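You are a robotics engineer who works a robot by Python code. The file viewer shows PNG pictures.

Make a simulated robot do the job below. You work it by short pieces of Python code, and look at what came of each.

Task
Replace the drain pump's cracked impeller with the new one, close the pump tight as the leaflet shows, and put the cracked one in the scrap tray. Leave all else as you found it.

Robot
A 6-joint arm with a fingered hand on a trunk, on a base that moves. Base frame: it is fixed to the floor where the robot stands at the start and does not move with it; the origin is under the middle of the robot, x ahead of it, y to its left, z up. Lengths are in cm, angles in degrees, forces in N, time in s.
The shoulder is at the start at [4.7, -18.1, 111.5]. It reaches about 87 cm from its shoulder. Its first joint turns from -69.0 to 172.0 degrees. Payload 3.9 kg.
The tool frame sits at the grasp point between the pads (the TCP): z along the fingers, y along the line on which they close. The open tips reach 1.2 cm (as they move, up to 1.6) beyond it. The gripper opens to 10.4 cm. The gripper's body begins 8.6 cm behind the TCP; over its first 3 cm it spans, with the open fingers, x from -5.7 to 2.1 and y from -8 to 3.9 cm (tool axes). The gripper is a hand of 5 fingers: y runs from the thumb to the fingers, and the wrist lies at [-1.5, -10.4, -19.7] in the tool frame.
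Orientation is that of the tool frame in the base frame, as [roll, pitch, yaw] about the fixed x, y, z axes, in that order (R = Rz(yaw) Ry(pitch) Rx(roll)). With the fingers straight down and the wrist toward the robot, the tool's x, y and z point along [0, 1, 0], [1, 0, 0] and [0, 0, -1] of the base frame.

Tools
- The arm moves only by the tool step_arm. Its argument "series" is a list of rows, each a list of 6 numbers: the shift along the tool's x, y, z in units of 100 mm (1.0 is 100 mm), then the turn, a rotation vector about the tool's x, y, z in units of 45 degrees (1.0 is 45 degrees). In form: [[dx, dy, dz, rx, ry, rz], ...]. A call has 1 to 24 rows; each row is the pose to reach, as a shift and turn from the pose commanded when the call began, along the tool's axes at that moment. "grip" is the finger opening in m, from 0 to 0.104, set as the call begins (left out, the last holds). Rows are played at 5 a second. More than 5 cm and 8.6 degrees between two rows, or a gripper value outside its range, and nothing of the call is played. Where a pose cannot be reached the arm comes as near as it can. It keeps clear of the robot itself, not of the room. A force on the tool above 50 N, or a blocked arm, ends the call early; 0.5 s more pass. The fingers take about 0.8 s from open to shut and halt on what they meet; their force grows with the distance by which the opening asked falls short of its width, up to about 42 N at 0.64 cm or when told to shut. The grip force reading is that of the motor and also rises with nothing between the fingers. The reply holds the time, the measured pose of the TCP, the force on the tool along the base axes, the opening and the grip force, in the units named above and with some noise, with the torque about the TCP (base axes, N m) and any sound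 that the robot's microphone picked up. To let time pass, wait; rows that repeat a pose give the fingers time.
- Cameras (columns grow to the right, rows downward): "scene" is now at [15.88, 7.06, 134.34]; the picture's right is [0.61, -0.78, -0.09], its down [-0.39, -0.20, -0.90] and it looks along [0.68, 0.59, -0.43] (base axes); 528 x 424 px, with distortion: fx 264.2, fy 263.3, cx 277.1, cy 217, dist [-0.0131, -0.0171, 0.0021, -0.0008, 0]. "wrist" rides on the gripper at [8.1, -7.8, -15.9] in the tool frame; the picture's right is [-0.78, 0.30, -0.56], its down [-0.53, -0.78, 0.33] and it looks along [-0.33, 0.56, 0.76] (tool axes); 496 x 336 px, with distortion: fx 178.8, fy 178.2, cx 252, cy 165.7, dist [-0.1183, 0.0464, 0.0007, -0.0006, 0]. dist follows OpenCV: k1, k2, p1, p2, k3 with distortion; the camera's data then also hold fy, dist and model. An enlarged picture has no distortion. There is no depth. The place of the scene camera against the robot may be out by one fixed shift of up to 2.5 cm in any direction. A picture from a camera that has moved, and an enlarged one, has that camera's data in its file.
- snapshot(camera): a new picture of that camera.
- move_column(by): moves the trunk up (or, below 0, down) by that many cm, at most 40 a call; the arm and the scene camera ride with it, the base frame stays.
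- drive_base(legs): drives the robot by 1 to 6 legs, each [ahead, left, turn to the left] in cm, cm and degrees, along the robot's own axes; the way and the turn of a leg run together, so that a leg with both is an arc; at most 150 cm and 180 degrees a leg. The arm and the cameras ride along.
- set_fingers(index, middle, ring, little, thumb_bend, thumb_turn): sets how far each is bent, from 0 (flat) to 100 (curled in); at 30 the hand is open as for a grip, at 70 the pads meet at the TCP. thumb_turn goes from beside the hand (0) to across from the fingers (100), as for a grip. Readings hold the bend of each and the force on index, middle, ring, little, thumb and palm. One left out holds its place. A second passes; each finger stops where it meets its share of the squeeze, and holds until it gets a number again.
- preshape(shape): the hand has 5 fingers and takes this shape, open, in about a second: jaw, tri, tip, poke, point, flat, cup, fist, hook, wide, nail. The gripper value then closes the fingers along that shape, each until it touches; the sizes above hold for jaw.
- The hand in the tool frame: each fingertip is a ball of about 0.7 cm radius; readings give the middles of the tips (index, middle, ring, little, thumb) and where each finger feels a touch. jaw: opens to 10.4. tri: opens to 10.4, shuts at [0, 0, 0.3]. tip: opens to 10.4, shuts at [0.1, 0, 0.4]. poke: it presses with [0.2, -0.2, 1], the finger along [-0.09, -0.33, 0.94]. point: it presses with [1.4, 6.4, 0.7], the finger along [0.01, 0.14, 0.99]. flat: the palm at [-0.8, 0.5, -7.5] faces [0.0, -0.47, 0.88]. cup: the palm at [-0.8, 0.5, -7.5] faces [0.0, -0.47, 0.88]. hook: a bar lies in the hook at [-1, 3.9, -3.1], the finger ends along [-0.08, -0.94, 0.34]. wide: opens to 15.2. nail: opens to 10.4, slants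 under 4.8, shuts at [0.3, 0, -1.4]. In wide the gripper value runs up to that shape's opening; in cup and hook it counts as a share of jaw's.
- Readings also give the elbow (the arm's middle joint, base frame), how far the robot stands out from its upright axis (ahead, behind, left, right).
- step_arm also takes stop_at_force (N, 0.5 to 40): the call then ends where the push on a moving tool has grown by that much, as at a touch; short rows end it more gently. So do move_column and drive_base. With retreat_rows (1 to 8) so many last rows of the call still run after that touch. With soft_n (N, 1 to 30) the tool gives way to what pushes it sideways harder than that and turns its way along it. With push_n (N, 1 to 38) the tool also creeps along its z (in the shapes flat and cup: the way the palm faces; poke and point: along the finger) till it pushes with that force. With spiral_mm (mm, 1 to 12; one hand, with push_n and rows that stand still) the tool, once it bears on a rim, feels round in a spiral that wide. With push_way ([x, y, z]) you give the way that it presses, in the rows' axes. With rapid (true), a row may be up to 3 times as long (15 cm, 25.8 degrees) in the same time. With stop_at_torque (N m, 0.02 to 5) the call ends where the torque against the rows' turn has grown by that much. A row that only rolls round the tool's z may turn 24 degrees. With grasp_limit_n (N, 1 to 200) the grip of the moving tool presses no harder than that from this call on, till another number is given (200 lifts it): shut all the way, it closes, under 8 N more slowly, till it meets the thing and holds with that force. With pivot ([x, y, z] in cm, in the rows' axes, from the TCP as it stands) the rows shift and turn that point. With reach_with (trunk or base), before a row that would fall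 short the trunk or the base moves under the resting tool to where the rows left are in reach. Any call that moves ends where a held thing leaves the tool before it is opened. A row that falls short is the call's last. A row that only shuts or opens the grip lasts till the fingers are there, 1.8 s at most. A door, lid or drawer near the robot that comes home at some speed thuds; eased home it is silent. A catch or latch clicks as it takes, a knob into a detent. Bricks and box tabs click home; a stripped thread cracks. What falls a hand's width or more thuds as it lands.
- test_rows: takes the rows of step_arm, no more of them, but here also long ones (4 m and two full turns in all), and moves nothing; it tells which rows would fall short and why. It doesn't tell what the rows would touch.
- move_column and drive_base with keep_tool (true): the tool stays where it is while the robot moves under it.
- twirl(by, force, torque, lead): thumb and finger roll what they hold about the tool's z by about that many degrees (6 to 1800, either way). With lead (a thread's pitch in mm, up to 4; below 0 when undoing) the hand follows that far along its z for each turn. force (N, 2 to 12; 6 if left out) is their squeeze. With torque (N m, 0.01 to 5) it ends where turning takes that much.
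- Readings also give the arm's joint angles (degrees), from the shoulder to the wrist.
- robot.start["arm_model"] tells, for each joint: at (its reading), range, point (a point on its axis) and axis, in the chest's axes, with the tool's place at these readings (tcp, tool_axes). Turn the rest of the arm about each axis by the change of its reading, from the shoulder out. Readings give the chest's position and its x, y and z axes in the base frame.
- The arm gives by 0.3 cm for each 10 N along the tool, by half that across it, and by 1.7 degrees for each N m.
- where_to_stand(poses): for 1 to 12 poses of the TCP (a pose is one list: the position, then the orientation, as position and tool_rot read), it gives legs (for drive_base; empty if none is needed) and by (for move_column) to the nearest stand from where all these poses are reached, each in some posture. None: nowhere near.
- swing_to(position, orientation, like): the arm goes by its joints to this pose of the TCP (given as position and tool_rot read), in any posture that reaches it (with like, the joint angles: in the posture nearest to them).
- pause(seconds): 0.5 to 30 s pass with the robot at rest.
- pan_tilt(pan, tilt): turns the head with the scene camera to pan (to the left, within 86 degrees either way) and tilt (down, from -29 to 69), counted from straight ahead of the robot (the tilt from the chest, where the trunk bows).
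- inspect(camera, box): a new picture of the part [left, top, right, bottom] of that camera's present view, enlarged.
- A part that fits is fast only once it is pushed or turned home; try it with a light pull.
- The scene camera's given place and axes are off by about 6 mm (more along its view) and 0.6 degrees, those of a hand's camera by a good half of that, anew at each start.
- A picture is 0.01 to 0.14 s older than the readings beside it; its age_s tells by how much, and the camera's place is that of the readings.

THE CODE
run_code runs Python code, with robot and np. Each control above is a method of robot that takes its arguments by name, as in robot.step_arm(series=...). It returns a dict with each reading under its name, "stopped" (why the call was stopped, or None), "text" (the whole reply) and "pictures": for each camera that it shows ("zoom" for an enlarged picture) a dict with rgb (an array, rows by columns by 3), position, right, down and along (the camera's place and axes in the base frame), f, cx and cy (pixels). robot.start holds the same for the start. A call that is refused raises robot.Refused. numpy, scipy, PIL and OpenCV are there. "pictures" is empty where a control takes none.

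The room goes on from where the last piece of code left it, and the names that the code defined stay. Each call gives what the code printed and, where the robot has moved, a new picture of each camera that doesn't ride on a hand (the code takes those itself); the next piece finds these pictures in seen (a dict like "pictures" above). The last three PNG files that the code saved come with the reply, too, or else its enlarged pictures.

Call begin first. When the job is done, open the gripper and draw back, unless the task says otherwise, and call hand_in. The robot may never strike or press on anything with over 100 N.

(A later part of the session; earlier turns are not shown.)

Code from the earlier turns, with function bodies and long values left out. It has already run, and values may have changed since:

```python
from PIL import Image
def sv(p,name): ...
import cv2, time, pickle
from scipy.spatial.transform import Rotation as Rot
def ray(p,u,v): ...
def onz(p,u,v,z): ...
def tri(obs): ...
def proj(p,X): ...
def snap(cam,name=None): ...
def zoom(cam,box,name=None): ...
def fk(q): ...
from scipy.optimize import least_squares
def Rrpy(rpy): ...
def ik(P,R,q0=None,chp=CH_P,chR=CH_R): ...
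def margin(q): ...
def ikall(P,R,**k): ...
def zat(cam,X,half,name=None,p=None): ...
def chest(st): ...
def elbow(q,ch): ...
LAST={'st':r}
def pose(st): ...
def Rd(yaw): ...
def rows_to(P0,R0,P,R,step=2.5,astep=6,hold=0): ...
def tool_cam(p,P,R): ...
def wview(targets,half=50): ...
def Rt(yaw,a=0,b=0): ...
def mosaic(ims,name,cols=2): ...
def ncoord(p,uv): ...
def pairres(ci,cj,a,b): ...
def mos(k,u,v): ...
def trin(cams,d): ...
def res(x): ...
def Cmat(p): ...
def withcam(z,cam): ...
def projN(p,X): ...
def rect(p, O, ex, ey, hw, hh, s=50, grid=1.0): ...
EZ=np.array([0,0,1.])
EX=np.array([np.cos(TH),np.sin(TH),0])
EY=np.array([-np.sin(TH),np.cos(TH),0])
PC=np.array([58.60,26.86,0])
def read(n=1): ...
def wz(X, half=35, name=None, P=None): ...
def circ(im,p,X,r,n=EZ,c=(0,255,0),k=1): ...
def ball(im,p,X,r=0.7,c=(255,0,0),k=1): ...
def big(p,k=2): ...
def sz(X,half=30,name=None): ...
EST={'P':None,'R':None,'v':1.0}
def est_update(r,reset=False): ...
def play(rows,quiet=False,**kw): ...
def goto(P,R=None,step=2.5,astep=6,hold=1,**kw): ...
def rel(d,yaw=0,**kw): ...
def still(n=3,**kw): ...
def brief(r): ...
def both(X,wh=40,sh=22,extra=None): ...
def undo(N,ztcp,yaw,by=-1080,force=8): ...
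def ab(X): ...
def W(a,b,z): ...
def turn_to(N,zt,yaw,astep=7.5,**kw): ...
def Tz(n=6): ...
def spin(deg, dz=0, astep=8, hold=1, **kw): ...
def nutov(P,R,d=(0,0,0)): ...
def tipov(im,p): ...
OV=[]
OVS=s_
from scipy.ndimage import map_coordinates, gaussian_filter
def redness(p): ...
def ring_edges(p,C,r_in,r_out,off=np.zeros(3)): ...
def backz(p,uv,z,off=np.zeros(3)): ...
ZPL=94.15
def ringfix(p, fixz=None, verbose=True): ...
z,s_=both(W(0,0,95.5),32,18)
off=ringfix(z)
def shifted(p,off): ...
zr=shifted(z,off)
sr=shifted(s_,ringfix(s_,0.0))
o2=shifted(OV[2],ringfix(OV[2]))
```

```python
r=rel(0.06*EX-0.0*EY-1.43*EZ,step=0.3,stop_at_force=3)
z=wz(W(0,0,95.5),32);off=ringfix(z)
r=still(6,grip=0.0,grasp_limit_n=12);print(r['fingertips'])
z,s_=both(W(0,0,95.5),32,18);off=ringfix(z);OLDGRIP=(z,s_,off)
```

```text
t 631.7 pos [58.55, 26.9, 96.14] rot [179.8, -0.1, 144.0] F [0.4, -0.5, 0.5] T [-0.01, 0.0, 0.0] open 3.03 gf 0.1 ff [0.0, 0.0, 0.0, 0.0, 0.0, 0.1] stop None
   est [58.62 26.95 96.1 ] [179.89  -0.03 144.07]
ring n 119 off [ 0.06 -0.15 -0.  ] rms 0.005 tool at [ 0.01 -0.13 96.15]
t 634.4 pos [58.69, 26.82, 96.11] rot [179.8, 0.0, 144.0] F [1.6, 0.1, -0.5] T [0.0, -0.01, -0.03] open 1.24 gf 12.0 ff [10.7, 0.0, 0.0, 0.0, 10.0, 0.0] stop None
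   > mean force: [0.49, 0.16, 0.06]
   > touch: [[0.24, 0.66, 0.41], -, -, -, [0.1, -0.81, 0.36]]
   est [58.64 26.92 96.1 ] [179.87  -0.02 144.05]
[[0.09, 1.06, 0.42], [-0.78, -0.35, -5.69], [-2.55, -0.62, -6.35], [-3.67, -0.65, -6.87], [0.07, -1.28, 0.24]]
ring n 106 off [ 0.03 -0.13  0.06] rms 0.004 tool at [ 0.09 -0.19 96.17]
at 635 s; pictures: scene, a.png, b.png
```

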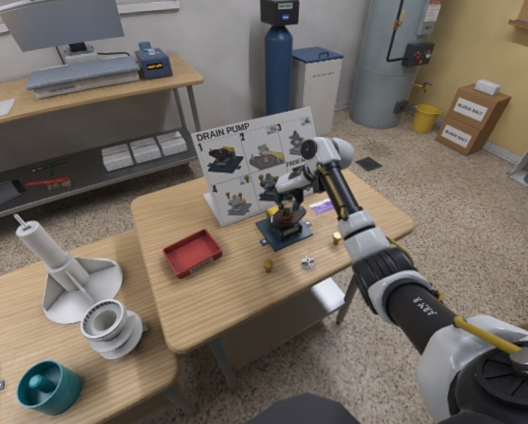

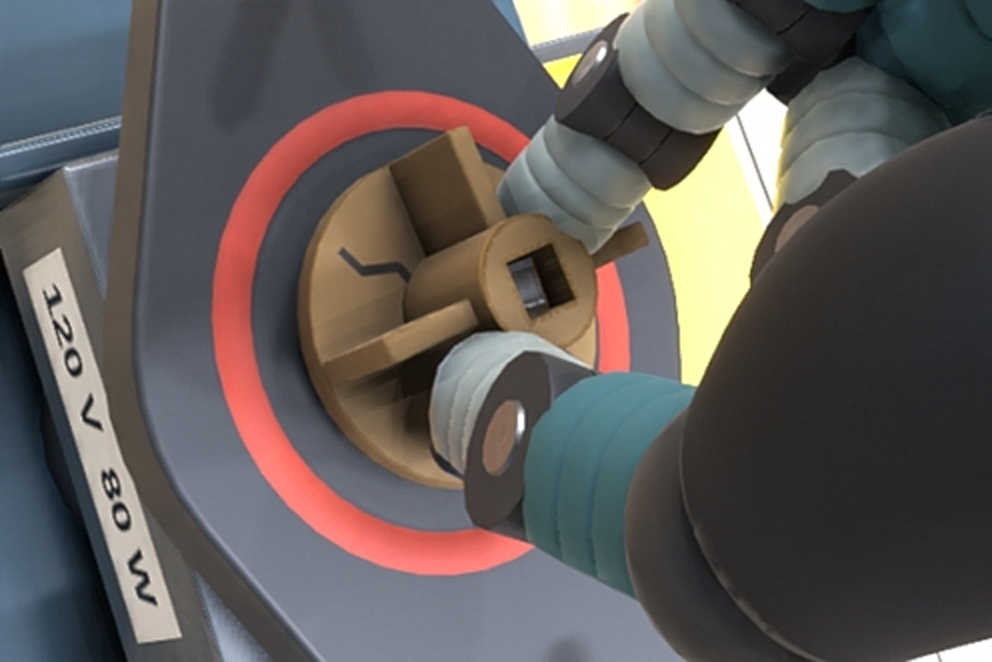

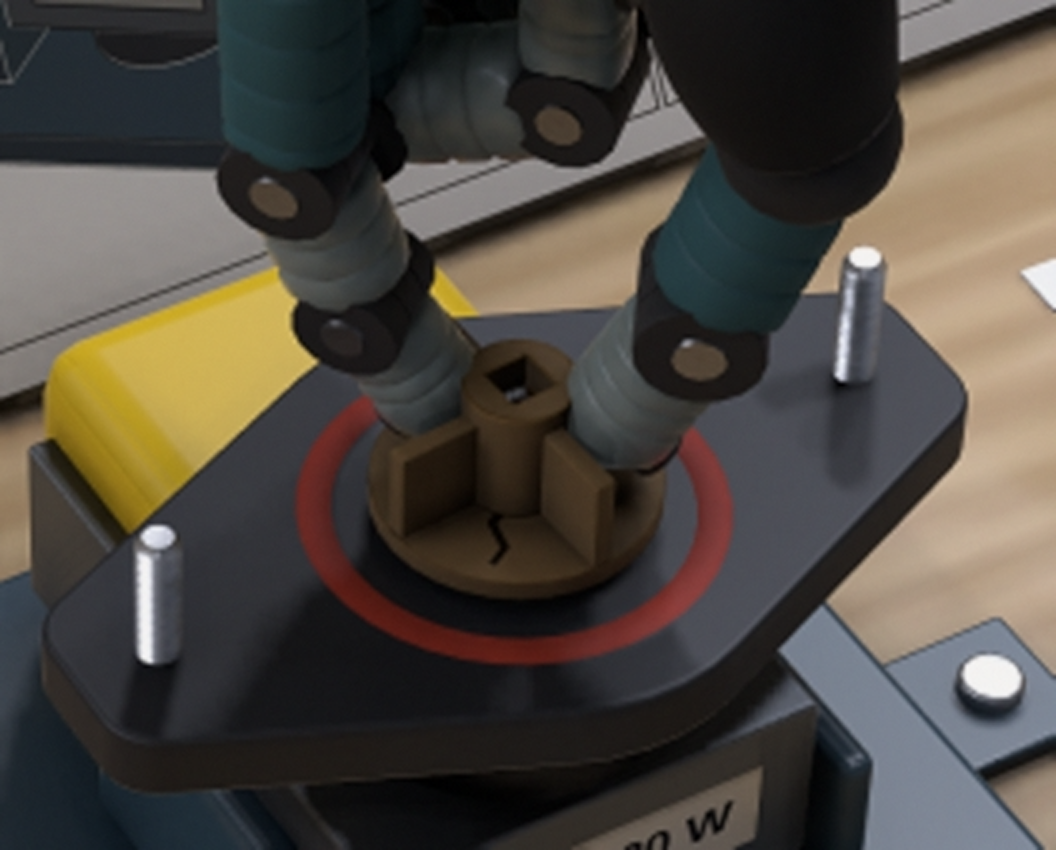

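```python
r=rel([0,0,0.8],step=0.15,hold=3,stop_at_force=8)
if not r['stopped']: r=rel([0,0,1.2],step=0.2,hold=3,stop_at_force=8)
if not r['stopped']: r=rel([0,0,3.0],step=0.5,hold=3,stop_at_force=8)
z,s_=both(W(0,0,97.5),40,22);OLDUP=(z,s_)
```

```text
t 637.0 pos [58.74, 26.76, 96.93] rot [179.8, 0.0, 144.0] F [0.6, -2.1, -1.2] T [-0.01, -0.02, -0.02] open 1.23 gf 12.7 ff [10.4, 0.1, 0.1, 0.0, 10.6, 0.0] stop None
   > mean force: [1.14, -1.61, -1.27]
   > touch: [[0.26, 0.72, 0.37], -, -, -, [0.1, -0.86, 0.23]]
   est [58.66 26.88 96.91] [179.85  -0.02 144.04]
t 639.2 pos [58.66, 26.75, 98.09] rot [179.8, 0.0, 144.0] F [-1.1, -0.3, -1.1] T [-0.02, 0.05, 0.0] open 1.19 gf 11.9 ff [11.3, 0.0, 0.0, 0.0, 11.5, 0.0] stop None
   > mean force: [-0.35, -0.25, -0.22]
   > touch: [[0.22, 0.63, 0.46], -, -, -, [0.12, -0.73, 0.33]]
   est [58.66 26.85 98.1 ] [179.84  -0.01 144.03]
t 641.4 pos [58.68, 26.93, 101.08] rot [179.8, 0.0, 144.0] F [0.0, -0.1, 0.0] T [-0.01, -0.03, -0.04] open 1.1 gf 11.6 ff [11.0, 0.0, 0.0, 0.0, 11.0, 0.0] stop None
   > mean force: [-0.34, 0.38, -0.04]
   > touch: [[0.14, 0.71, 0.43], -, -, -, [0.11, -0.76, 0.28]]
   est [ 58.67  26.87 101.1 ] [179.83  -0.01 144.02]
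at 642 s; pictures: scene, a.png, b.png
```

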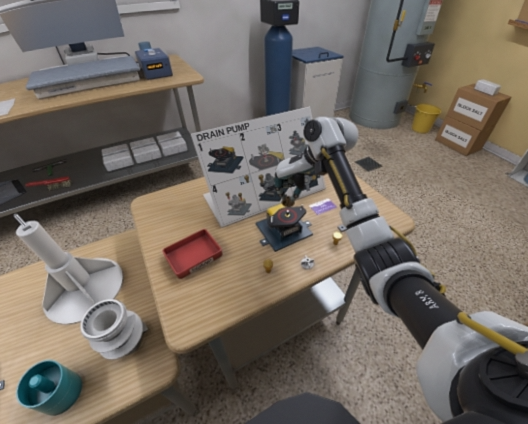

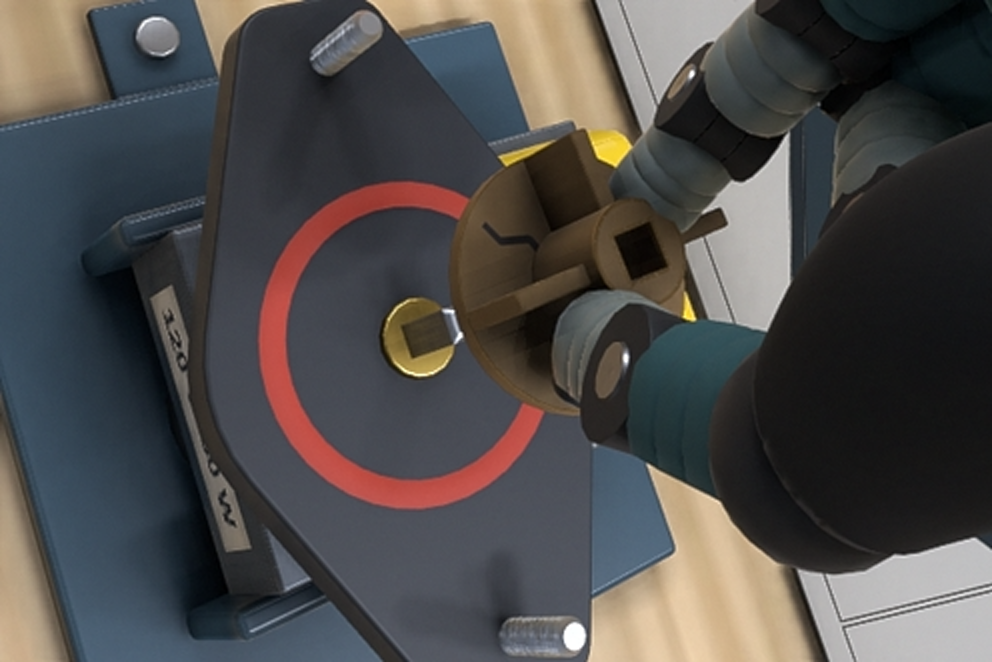

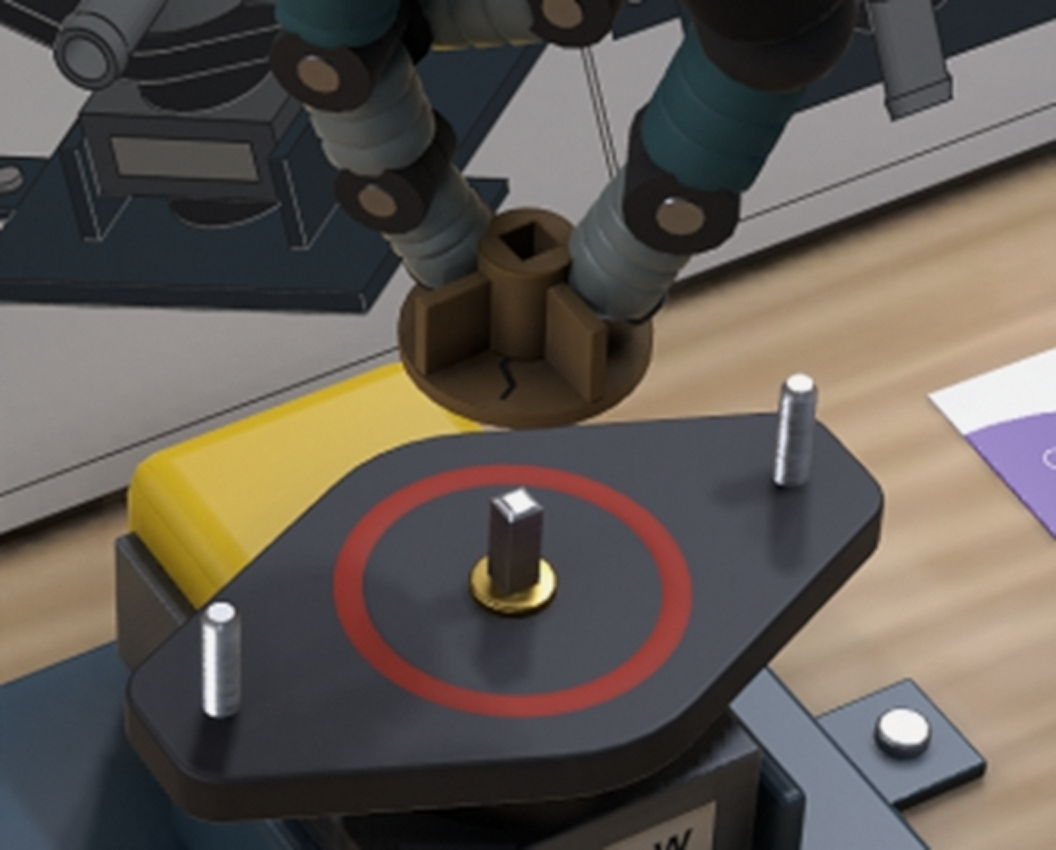

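```python
st_=sz(W(5,29,88),35,'a.png')
ch=chest(LAST['st'])
for P in (W(4,28,101),W(4,28,88.5)):
    q,e=ik(P,Rd(144),[30,0,0,80,20,-80,-30],**ch);print(q,e,elbow(q,ch))
print(robot.test_rows(series=rows_to(EST['P'],EST['R'],W(4,28,101),Rd(144),step=30)+rows_to(EST['P'],EST['R'],W(4,28,88.5),Rd(144),step=300))['text'])
mosaic([rect(st_,W(5,29,89),-EY,EX,10,10,35,2)],'b.png',1)
```

```text
[ 43.18 -10.45   0.    78.98  14.89 -92.55 -34.78] 1.6175250084352023e-13 [ 24.09  45.03 109.31]
[ 37.35  -9.04   0.    65.59  16.69 -74.5  -41.33] 3.3301159591865065e-14 [ 21.99  43.86 106.84]
every row is in reach
fingertips at the last pose, as now bent (base frame): [[58.5, 56.1, 88.0], [58.5, 54.5, 94.3], [59.8, 53.3, 95.0], [60.6, 52.5, 95.5], [57.1, 54.1, 88.1]]
at 642 s; pictures: scene, a.png, b.png
```

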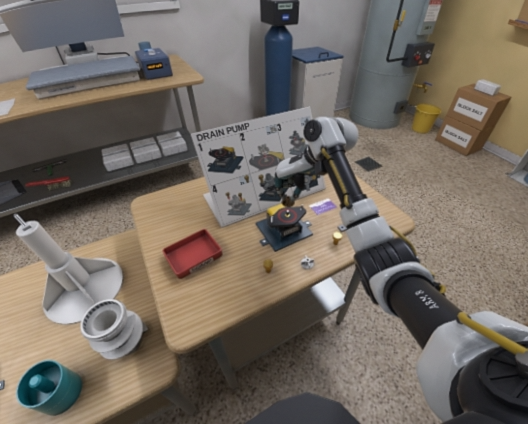

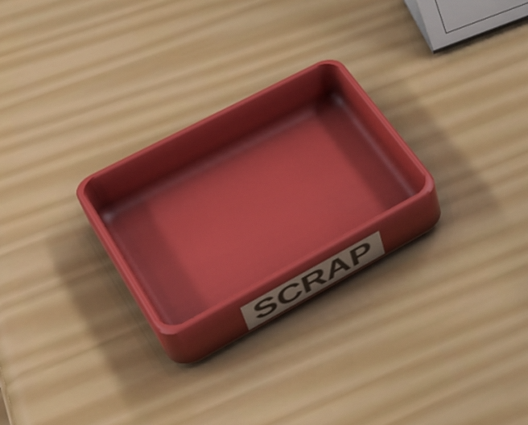

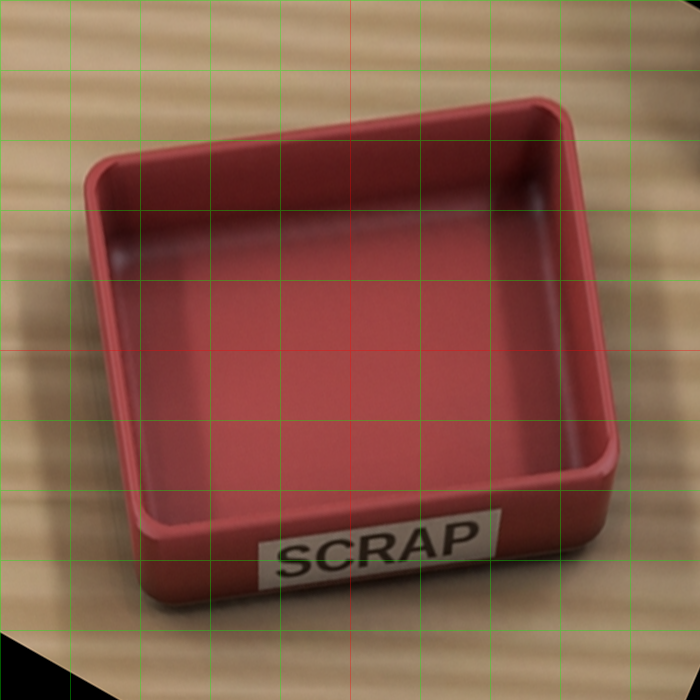

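```python
goto(W(0,12,102),144,step=2,quiet=True);goto(W(5.5,29,100),144,step=2,quiet=True);r=goto(W(5.5,29,90.5),144,step=1.5,stop_at_force=5)
r=rel([0,0,-2.6],step=0.15,hold=0,stop_at_force=2.5)
z,s_=both(EST['P']-EZ*1,60,35)
```

```text
t 650.7 pos [59.31, 56.23, 90.35] rot [-179.8, 0.1, 144.0] F [-0.7, 0.5, -1.2] T [0.02, 0.02, 0.0] open 1.14 gf 12.3 ff [11.0, 0.0, 0.1, 0.1, 11.1, 0.0] stop None
   > touch: [[0.16, 0.71, 0.43], -, -, -, [0.06, -0.64, 0.33]]
   est [59.36 56.31 90.44] [-179.92    0.04  144.  ]
t 654.9 pos [59.31, 56.23, 88.22] rot [-179.8, 0.0, 144.0] F [0.5, -0.1, 0.2] T [0.02, -0.03, 0.05] open 1.13 gf 11.7 ff [11.1, 0.1, 0.0, 0.0, 11.2, 0.0] stop stopped in row 18: the force on the tool changed by as much as was asked; the commanded pose now lies on the row's line, as far along as the tool got
   > touch: [[0.11, 0.66, 0.41], -, -, -, [0.13, -0.77, 0.23]]
   > stopped in row 18: the force on the tool changed by as much as was asked; the commanded pose now lies on the row's line, as far along as the tool got
   est [59.31 56.23 88.22] [-179.8    0.   144. ]
at 655 s; pictures: scene, a.png, b.png
```

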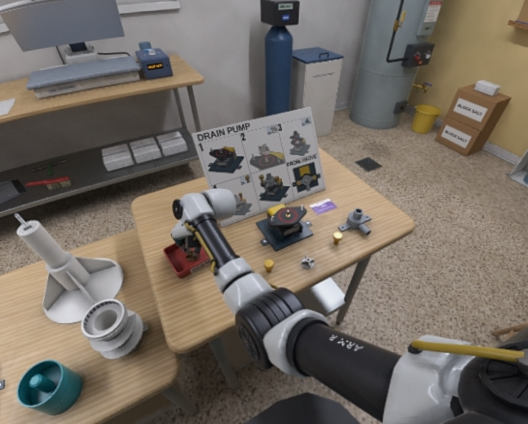

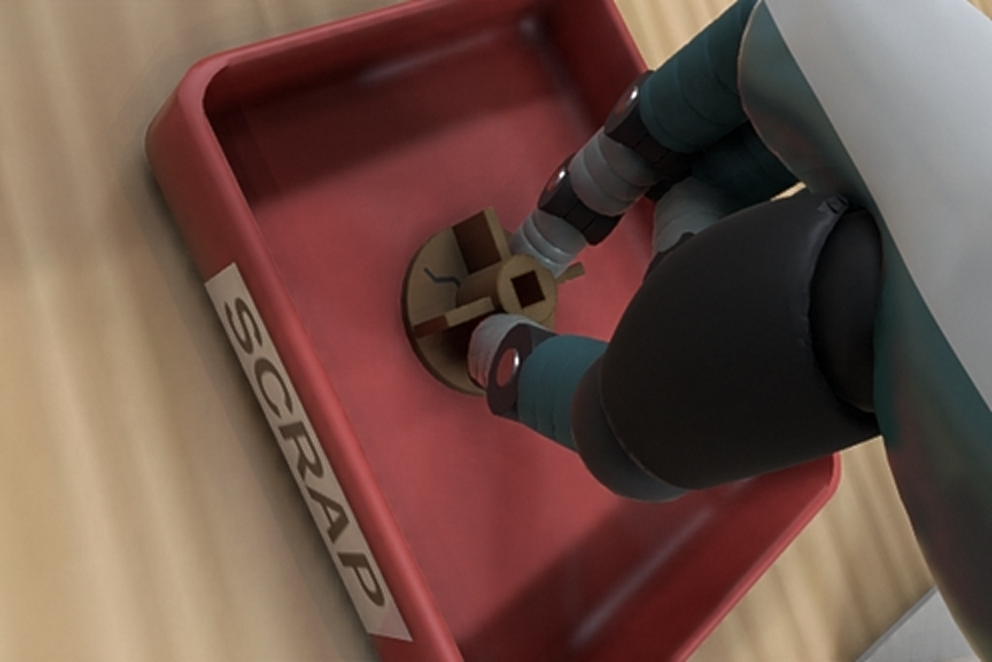

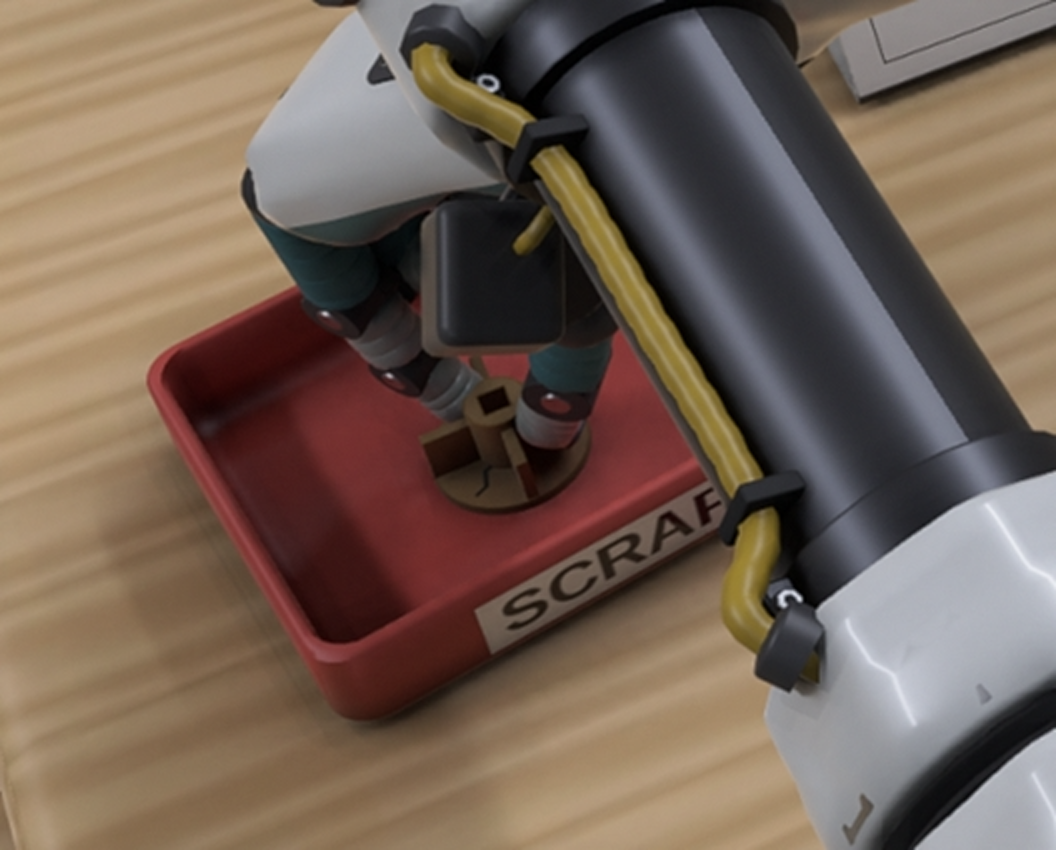

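```python
still(4,grip=0.028,quiet=True)
rel([0,0,3],step=0.6,quiet=True);goto(W(5.5,29,101),144,quiet=True)
goto(W(0,5,102),130,quiet=True)
goto(W(7,-8.5,101),99.2,quiet=True);SH0=wz(W(0,0,95.5),30);SH0=shifted(SH0,ringfix(SH0))
goto(W(-5,-7,98),99.2,quiet=True);SH1=wz(W(0,0,95.5),30);SH1=shifted(SH1,ringfix(SH1))
mosaic([rect(SH0,W(0,0,95.9),-EY,EX,1,1,250,0.25),rect(SH1,W(-0.3,0,95.2),-EY,EZ,1,1.2,208,0.25)],'a.png')
st_=sz(W(5,29,88),35,'b.png')
```

```text
ring n 190 off [-0.11  0.06  0.07] rms 0.003 tool at [  6.96  -8.47 101.19]
ring n 240 off [-0.01  0.08  0.13] rms 0.004 tool at [-4.99 -7.18 98.05]
at 667 s; pictures: scene, a.png, b.png
```

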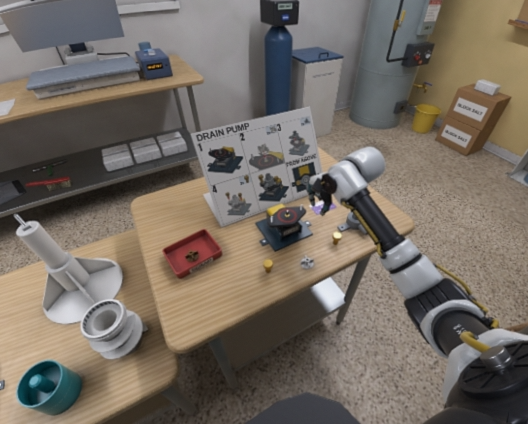

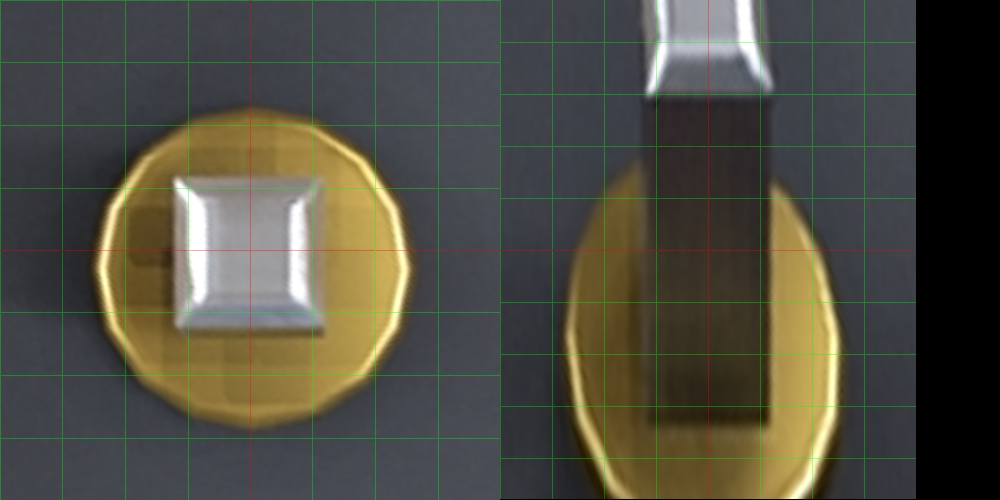

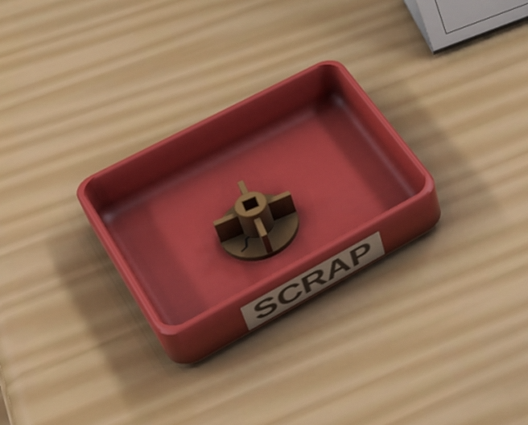

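```python
def imp_edges():
    L=[];t=np.linspace(0,2*np.pi,49)
    for r_,h in ((1.9,0.3),(1.9,0.0),(0.75,1.92)): L.append(np.c_[r_*np.cos(t),r_*np.sin(t),h+0*t])
    q=0.325;L.append(np.array([[q,q,1.92],[-q,q,1.92],[-q,-q,1.92],[q,-q,1.92],[q,q,1.92]]))
    for k in range(4):
        Rz=Rot.from_euler('z',90*k,degrees=True).as_matrix();w=0.135
        L.append(np.array([[.74,w,1.64],[1.85,w,1.64],[1.85,-w,1.64],[.74,-w,1.64]])@Rz.T)
        L.append(np.array([[1.85,w,1.64],[1.85,w,.3],[1.85,-w,.3],[1.85,-w,1.64]])@Rz.T)
    return L
def draw(im,p,L,O,R,c=(0,255,0),k=2):
    for l in L:
        uv=projN(p,O+l@R.T)*k+(k-1)/2
        cv2.polylines(im,[(uv*16).astype(np.int32)],False,c,1,cv2.LINE_AA,4)
Rz=lambda d: Rot.from_euler('z',d,degrees=True).as_matrix()
IMP=np.array([45.55,25.68,86.27])
goto(IMP+EZ*12,128.7,quiet=True,grip=0.03);goto(IMP+EZ*4.2,128.7,step=1.5)
z,s_=both(IMP+EZ*1.5,28,16,lambda im,p:draw(im,p,imp_edges(),IMP,Rz(-6.3)))
```

```text
t 670.8 pos [45.68, 25.66, 90.5] rot [-180.0, -0.1, 129.0] F [0.1, 0.3, 0.7] T [-0.02, 0.05, 0.0] open 3.04 gf 0.1 ff [0.0, 0.0, 0.1, 0.1, 0.1, 0.1] stop None
   est [45.6  25.67 90.48] [-180.     -0.04  128.81]
at 671 s; pictures: scene, a.png, b.png
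```

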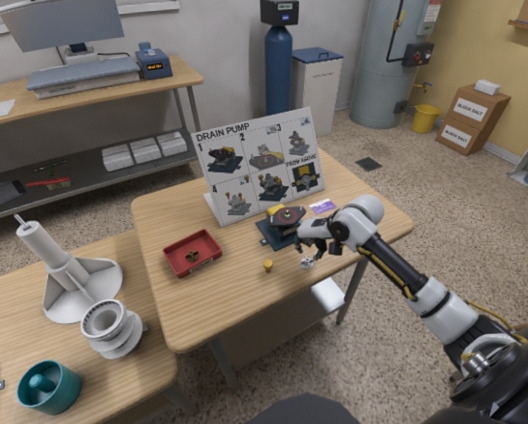

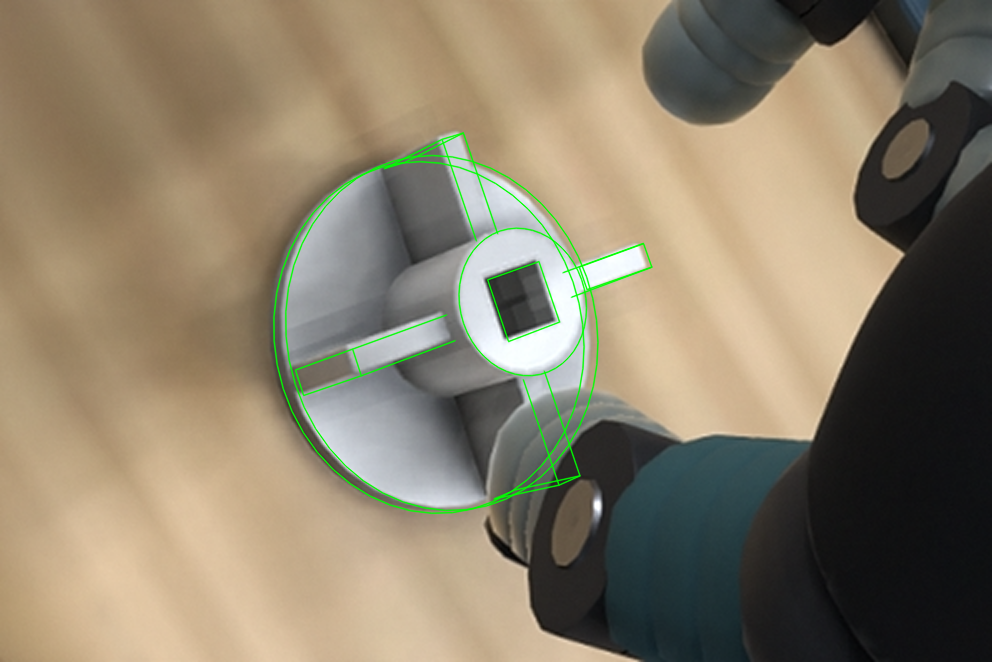

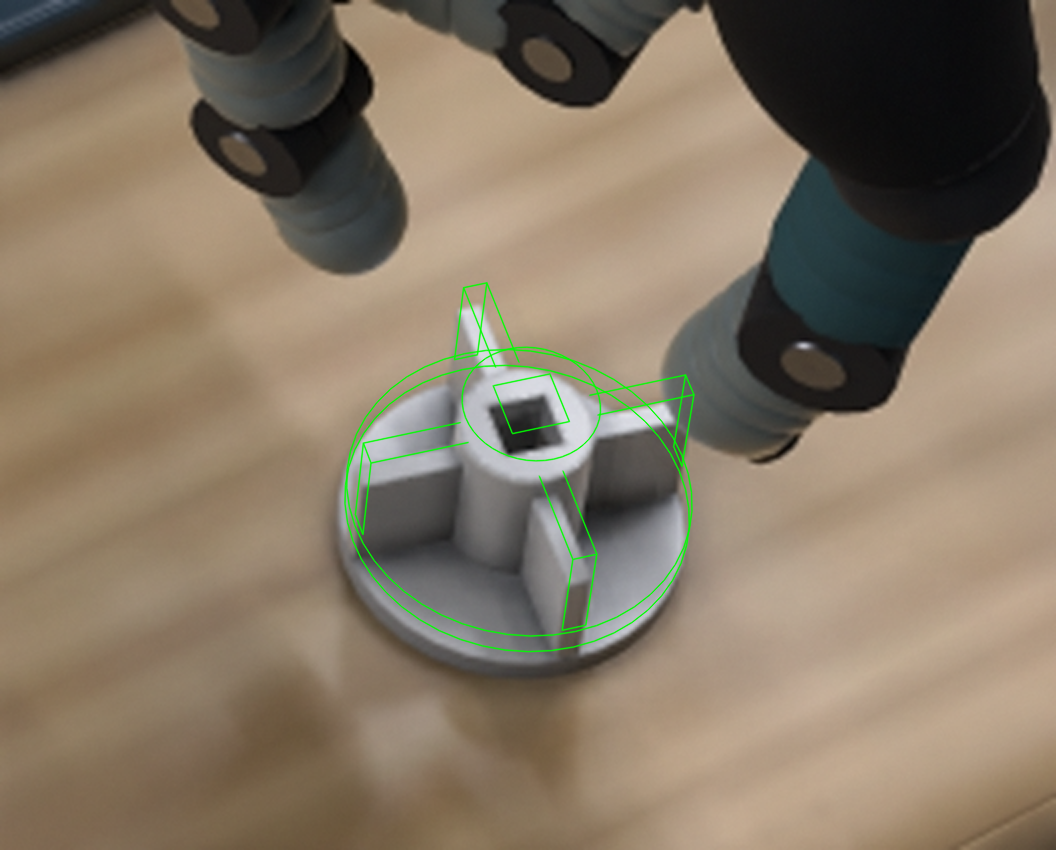

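```python
r=rel([-0.03,-0.02,-2.5],step=0.3,stop_at_force=3)
r=still(6,grip=0.0,grasp_limit_n=12);print(r['fingertips'])
z,s_=both(IMP+EZ*1.5,28,16,lambda im,p:draw(im,p,imp_edges(),IMP,Rz(-6.3)));NEWGRIP=(z,s_)
```

```text
t 673.7 pos [45.59, 25.63, 87.8] rot [180.0, 0.0, 128.8] F [0.5, 0.6, -0.7] T [-0.04, 0.0, -0.01] open 3.04 gf 0.1 ff [0.0, 0.0, 0.0, 0.0, 0.0, 0.1] stop None
   est [45.58 25.65 87.92] [-180.     -0.03  128.81]
t 676.1 pos [45.58, 25.65, 87.8] rot [180.0, 0.0, 128.8] F [0.2, -0.6, 0.6] T [0.01, -0.04, 0.02] open 0.96 gf 12.5 ff [11.0, 0.0, 0.1, 0.1, 10.9, 0.0] stop None
   > mean force: [0.02, 0.12, 0.27]
   > touch: [[0.33, 0.66, 0.42], -, -, -, [0.1, -0.89, 0.33]]
   est [45.58 25.65 87.89] [-180.     -0.02  128.81]
[[0.2, 0.99, 0.46], [-0.92, -0.31, -5.75], [-2.47, -0.61, -6.42], [-3.68, -0.55, -7.05], [0.04, -1.43, 0.31]]
at 677 s; pictures: scene, a.png, b.png
```

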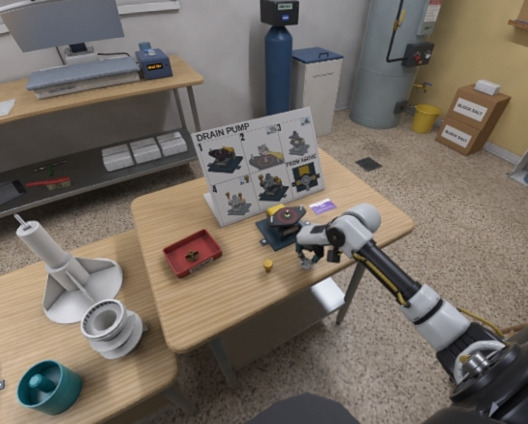

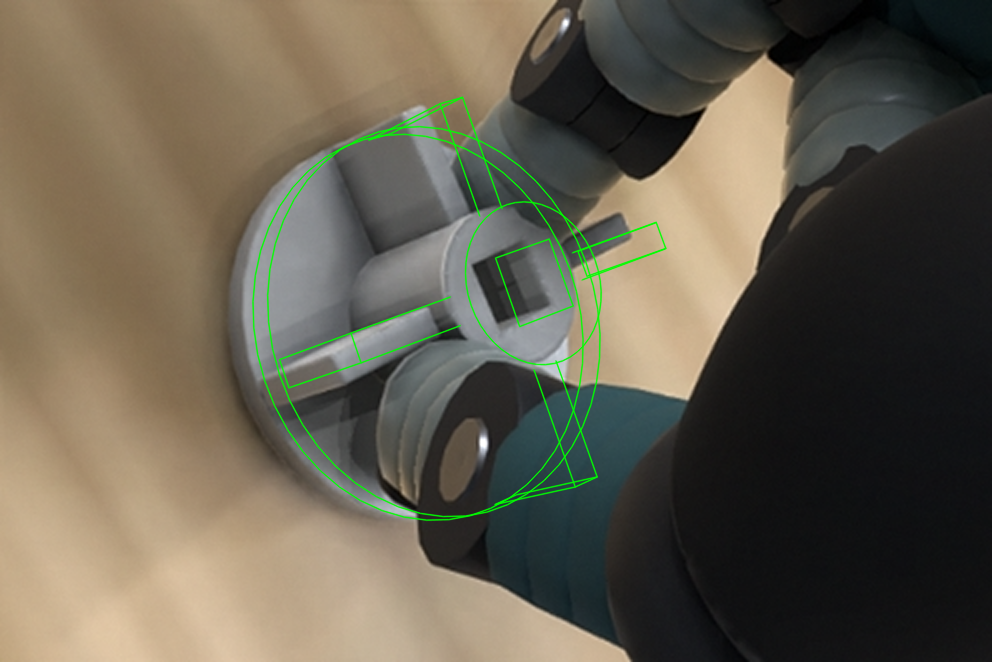

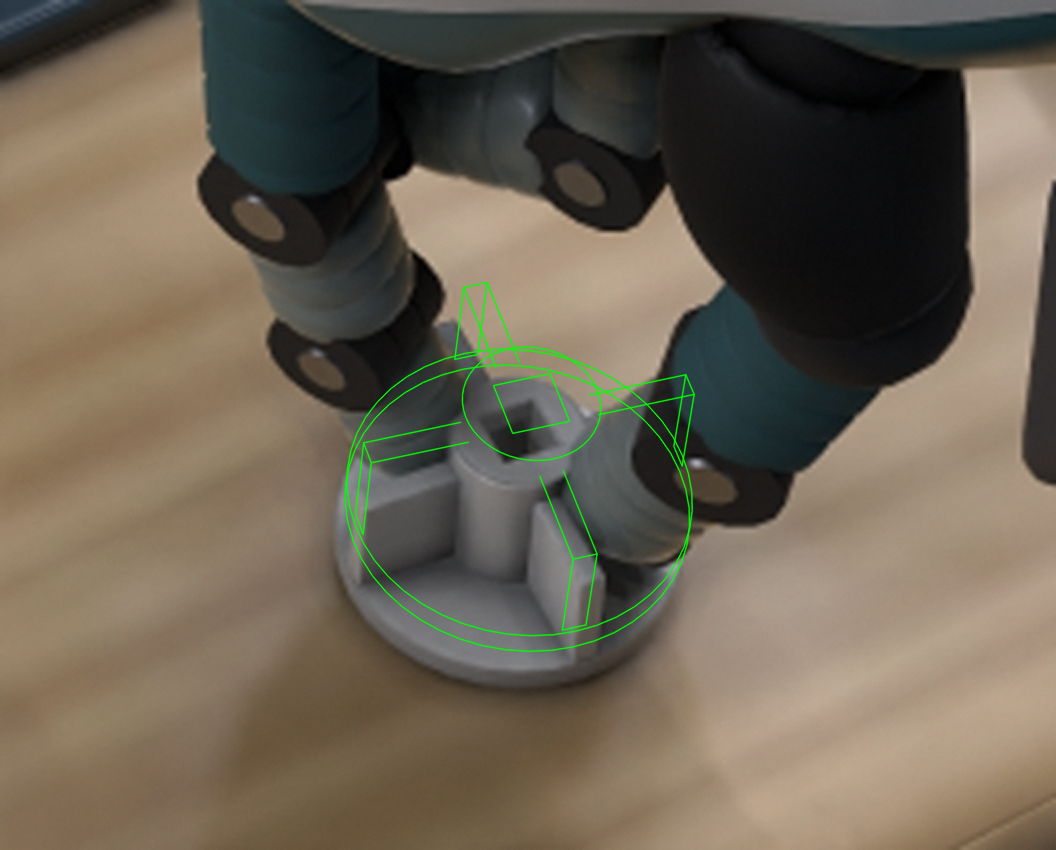

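```python
rel([0,0,2],step=0.4,quiet=True);r=goto(EST['P']*[1,1,0]+EZ*101,135,step=1.5,quiet=True)
r=goto(W(0,0,100),139.5,step=1.5,hold=3);print(r['fingertips'])
z=wz(EST['P']-EZ*0.8,24);s_=sz(EST['P']-EZ*2.5,18)
Image.fromarray(big(z,2)).save('a.png');Image.fromarray(big(s_,2)).save('b.png')
```

```text
t 683.7 pos [58.61, 26.86, 99.94] rot [179.8, -0.1, 139.5] F [0.1, -0.6, -0.3] T [-0.04, 0.01, 0.01] open 0.96 gf 12.0 ff [11.4, 0.0, 0.0, 0.0, 11.6, 0.0] stop None
   > mean force: [0.12, -0.07, -0.09]
   > touch: [[0.35, 0.61, 0.41], -, -, -, [0.4, -0.94, 0.36]]
   est [58.6  26.86 99.98] [179.92  -0.04 139.5 ]
[[0.3, 0.94, 0.45], [-0.92, -0.31, -5.75], [-2.55, -0.46, -6.55], [-3.77, -0.59, -7.15], [0.34, -1.4, 0.31]]
at 684 s; pictures: scene, a.png, b.png
```

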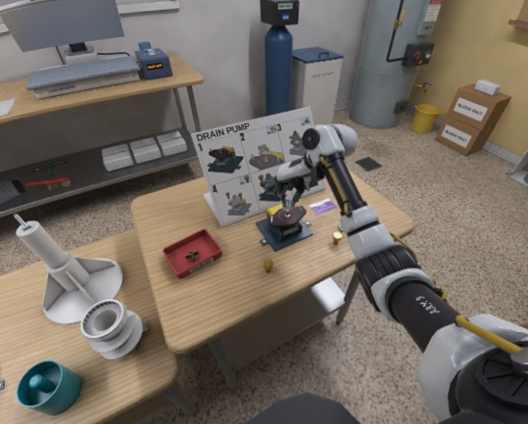

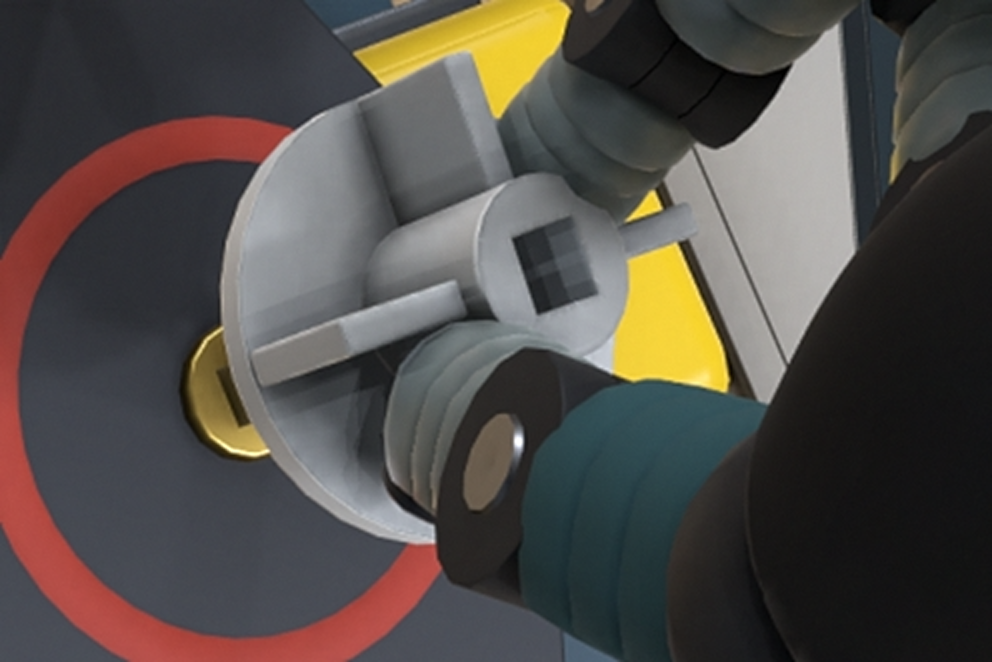

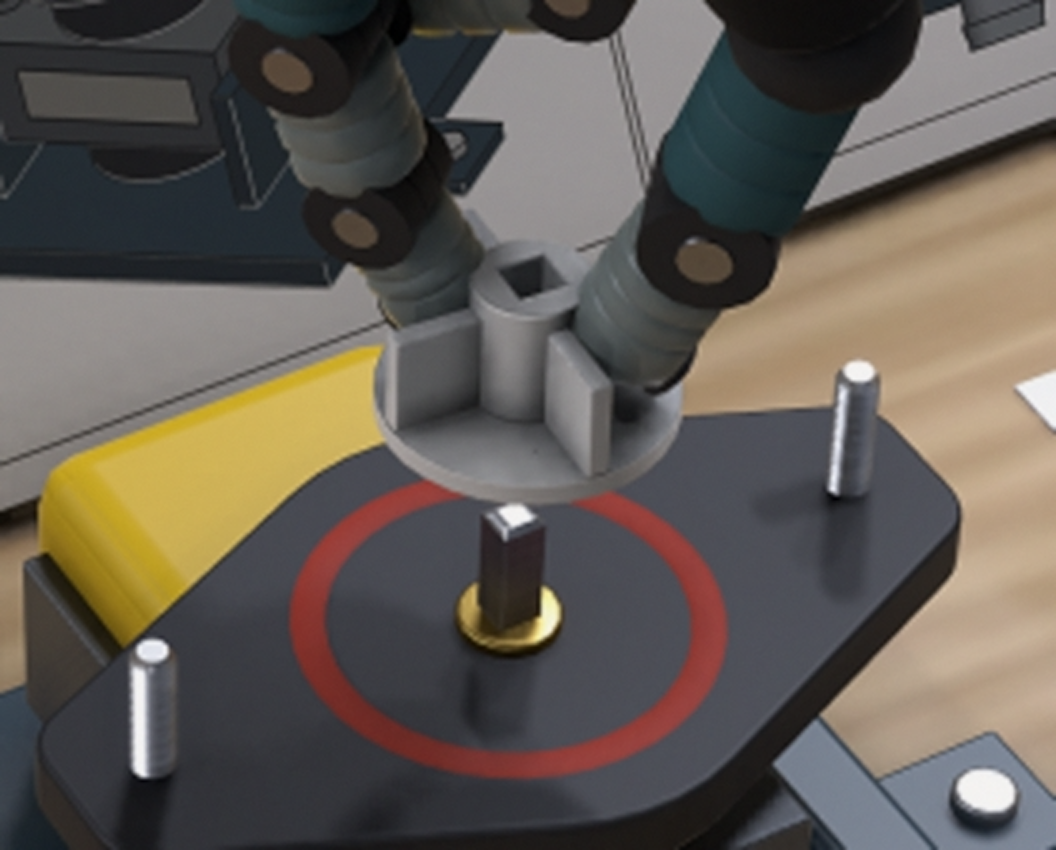

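```python
q_=0.325;w_=0.135
WP=[((-q_,q_,1.92),(512,238)),((q_,q_,1.92),(570,217)),((q_,-q_,1.92),(598,294)),((-q_,-q_,1.92),(537,316)),
((-1.85,w_,1.64),(341,321)),((-1.85,-w_,1.64),(354,355)),((-1.85,w_,.3),(251,353)),((-1.85,-w_,.3),(262,388)),
((-w_,1.85,1.64),(444,58)),((w_,1.85,1.64),(470,51)),((-w_,1.85,.3),(357,102)),((1.85,w_,1.64),(688,202)),((1.85,-w_,1.64),(698,233))]
SP=[((q_,q_,1.92),(497,268)),((q_,-q_,1.92),(541,254)),((-q_,-q_,1.92),(564,284)),((-q_,q_,1.92),(521,299)),
((w_,1.85,1.64),(385,331)),((-w_,1.85,1.64),(397,346)),((-w_,1.85,.3),(397,430)),((-1.85,w_,1.64),(592,391)),((-1.85,-w_,1.64),(611,385)),((-1.85,w_,.3),(591,477)),((-1.85,-w_,.3),(608,470))]
def fitobj(views,O0,R0):
    def f(x):
        R=Rot.from_rotvec(x[3:]).as_matrix()@R0
        return np.concatenate([(projN(p,x[:3]+np.array([a for a,b in L])@R.T)*2+.5-np.array([b for a,b in L])).ravel() for p,L in views])
    s=least_squares(f,np.r_[O0,0,0,0],loss='soft_l1',f_scale=2)
    R=Rot.from_rotvec(s.x[3:]).as_matrix()@R0
    print('O',ab(s.x[:3]).round(3),'rot(a,b,z)',(Rz(-9.2)@np.degrees(s.x[3:])).round(1),'rms',np.std(s.fun).round(1))
    return s.x[:3],R
zb=wz(W(0,0,96.5),36);off=ringfix(zb);zr=shifted(z,off+zb['position']*0);sr=shifted(s_,ringfix(s_,0.0))
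print(z['P'],zb['P'])
fitobj([(zr,WP)],W(0,0,98.3),Rz(9.2));fitobj([(sr,SP)],W(0,0,98.3),Rz(9.2))
O,RI=fitobj([(zr,WP),(sr,SP)],W(0,0,98.3),Rz(9.2))
for p,n in ((zr,'a.png'),(sr,'b.png')):
    im=big(p);draw(im,p,imp_edges(),O,RI);Image.fromarray(im).save(n)
```

```text
ring n 157 off [-0.02 -0.15  0.11] rms 0.003 tool at [ -0.02  -0.13 100.06]
ring n 175 off [ 0.05 -0.19  0.  ] rms 0.014 tool at 
[58.62 26.88 99.95] [58.62 26.88 99.95]
O [-0.42  0.13 98.35] rot(a,b,z) [ 0.6  3.7 -5.3] rms 1.0
O [-1.25  0.64 99.37] rot(a,b,z) [ 0.   1.6 -4.9] rms 1.6
O [-0.47  0.12 98.44] rot(a,b,z) [ 0.5  3.6 -5.3] rms 1.9
at 685 s; pictures: scene, a.png, b.png
```

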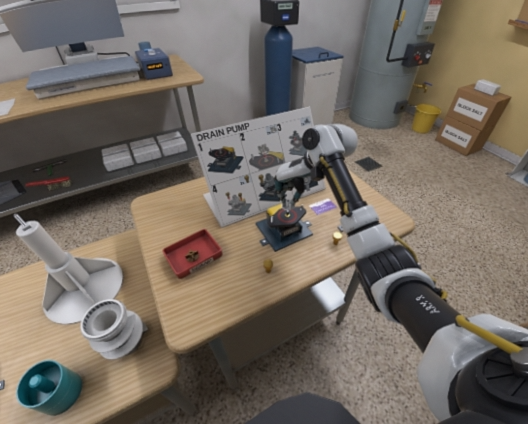

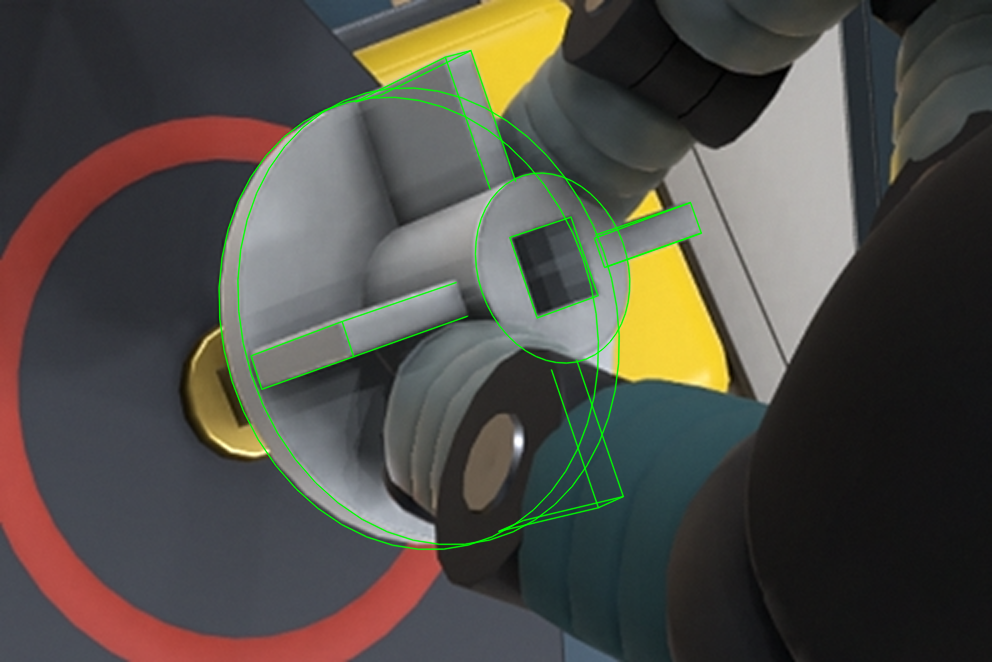

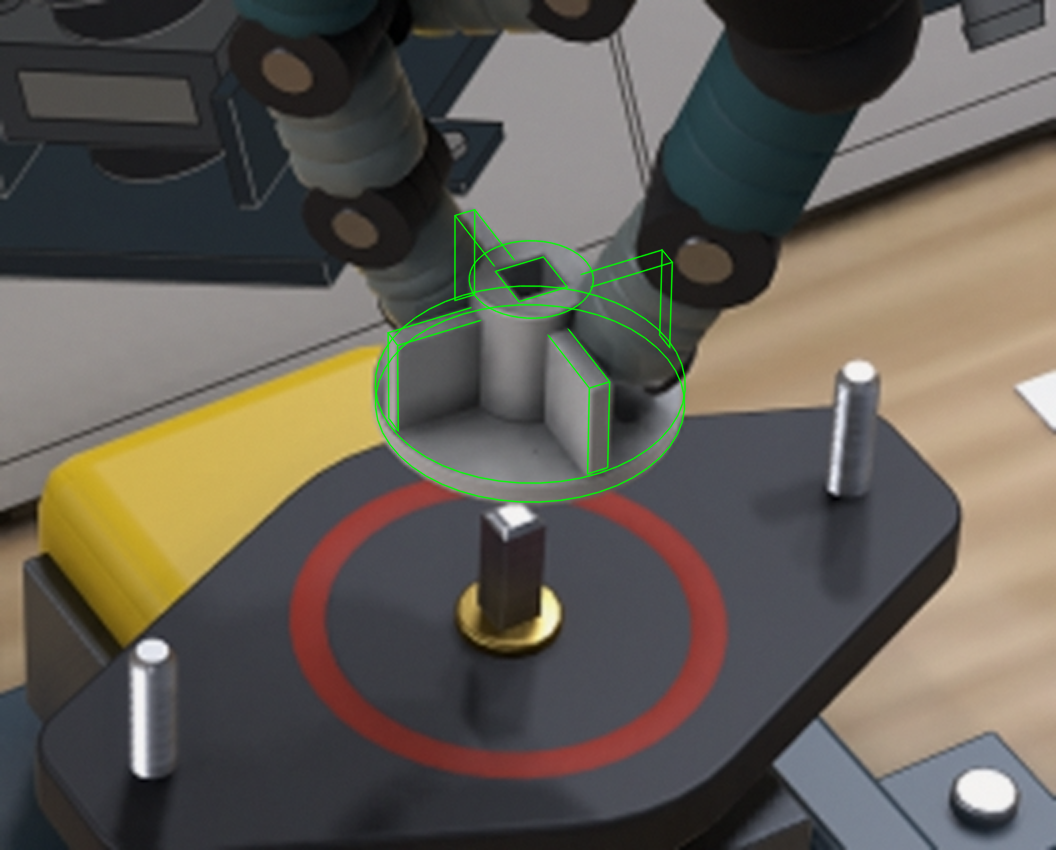

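```python
O=W(-0.44,0.125,98.38)
Pt,Rt_=z['P']+off,z['R']
OH=Rt_.T@(O-Pt);RH=Rt_.T@RI;print(OH)
def tool_for(Oo,Ro,OH,RH):
    R=Ro@RH.T;return Oo-R@OH,R
def servo(Pt,Rt_,Pg,Rg,**kw):
    # move by the difference between the seen tool pose and the goal
    return play(rows_to(Pt,Rt_,Pg,Rg,kw.pop('step',0.5),3,kw.pop('hold',2)),**kw)
Pg,Rg=tool_for(W(0,0,96.6),Rz(9.2),OH,RH)
servo(Pt,Rt_,Pg,Rg,stop_at_force=3)
def check(OH,RH,L,X,half=34,sh=18):
    z=wz(X,half);off=ringfix(z);zr=shifted(z,off);s_=sz(X,sh);sr=shifted(s_,ringfix(s_,0.0))
    Pt,Rt_=z['P']+off,z['R'];O=Pt+Rt_@OH;R=Rt_@RH
    print('obj at',ab(O).round(3),'rot',(Rz(-9.2)@np.degrees(Rot.from_matrix(R@Rz(-9.2)).as_rotvec())).round(1))
    for p,n in ((zr,'a.png'),(sr,'b.png')):
        im=big(p);draw(im,p,L,O,R);Image.fromarray(im).save(n)
    return Pt,Rt_,zr,sr
Pt,Rt_,zr,sr=check(OH,RH,imp_edges(),W(0,0,96))
```

```text
[ 0.46 -0.16  1.68]
t 686.1 pos [59.0, 26.85, 98.36] rot [177.7, 2.7, 144.9] F [0.3, 0.2, 0.0] T [0.02, -0.02, -0.01] open 0.92 gf 11.6 ff [10.8, 0.0, 0.1, 0.1, 10.9, 0.0] stop None
   > mean force: [-0.26, 0.24, -0.24]
   > touch: [[0.36, 0.62, 0.44], -, -, -, [0.34, -0.89, 0.26]]
   est [58.98 26.84 98.27] [177.68   2.74 144.77]
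ring n 157 off [-0.02 -0.12 -0.05] rms 0.004 tool at [ 0.34 -0.18 98.34]
ring n 169 off [ 0.1  -0.18  0.  ] rms 0.019 tool at 
obj at [ 0.01  0.02 96.63] rot [-0.2  0.   0.2]
at 687 s; pictures: scene, a.png, b.png
```

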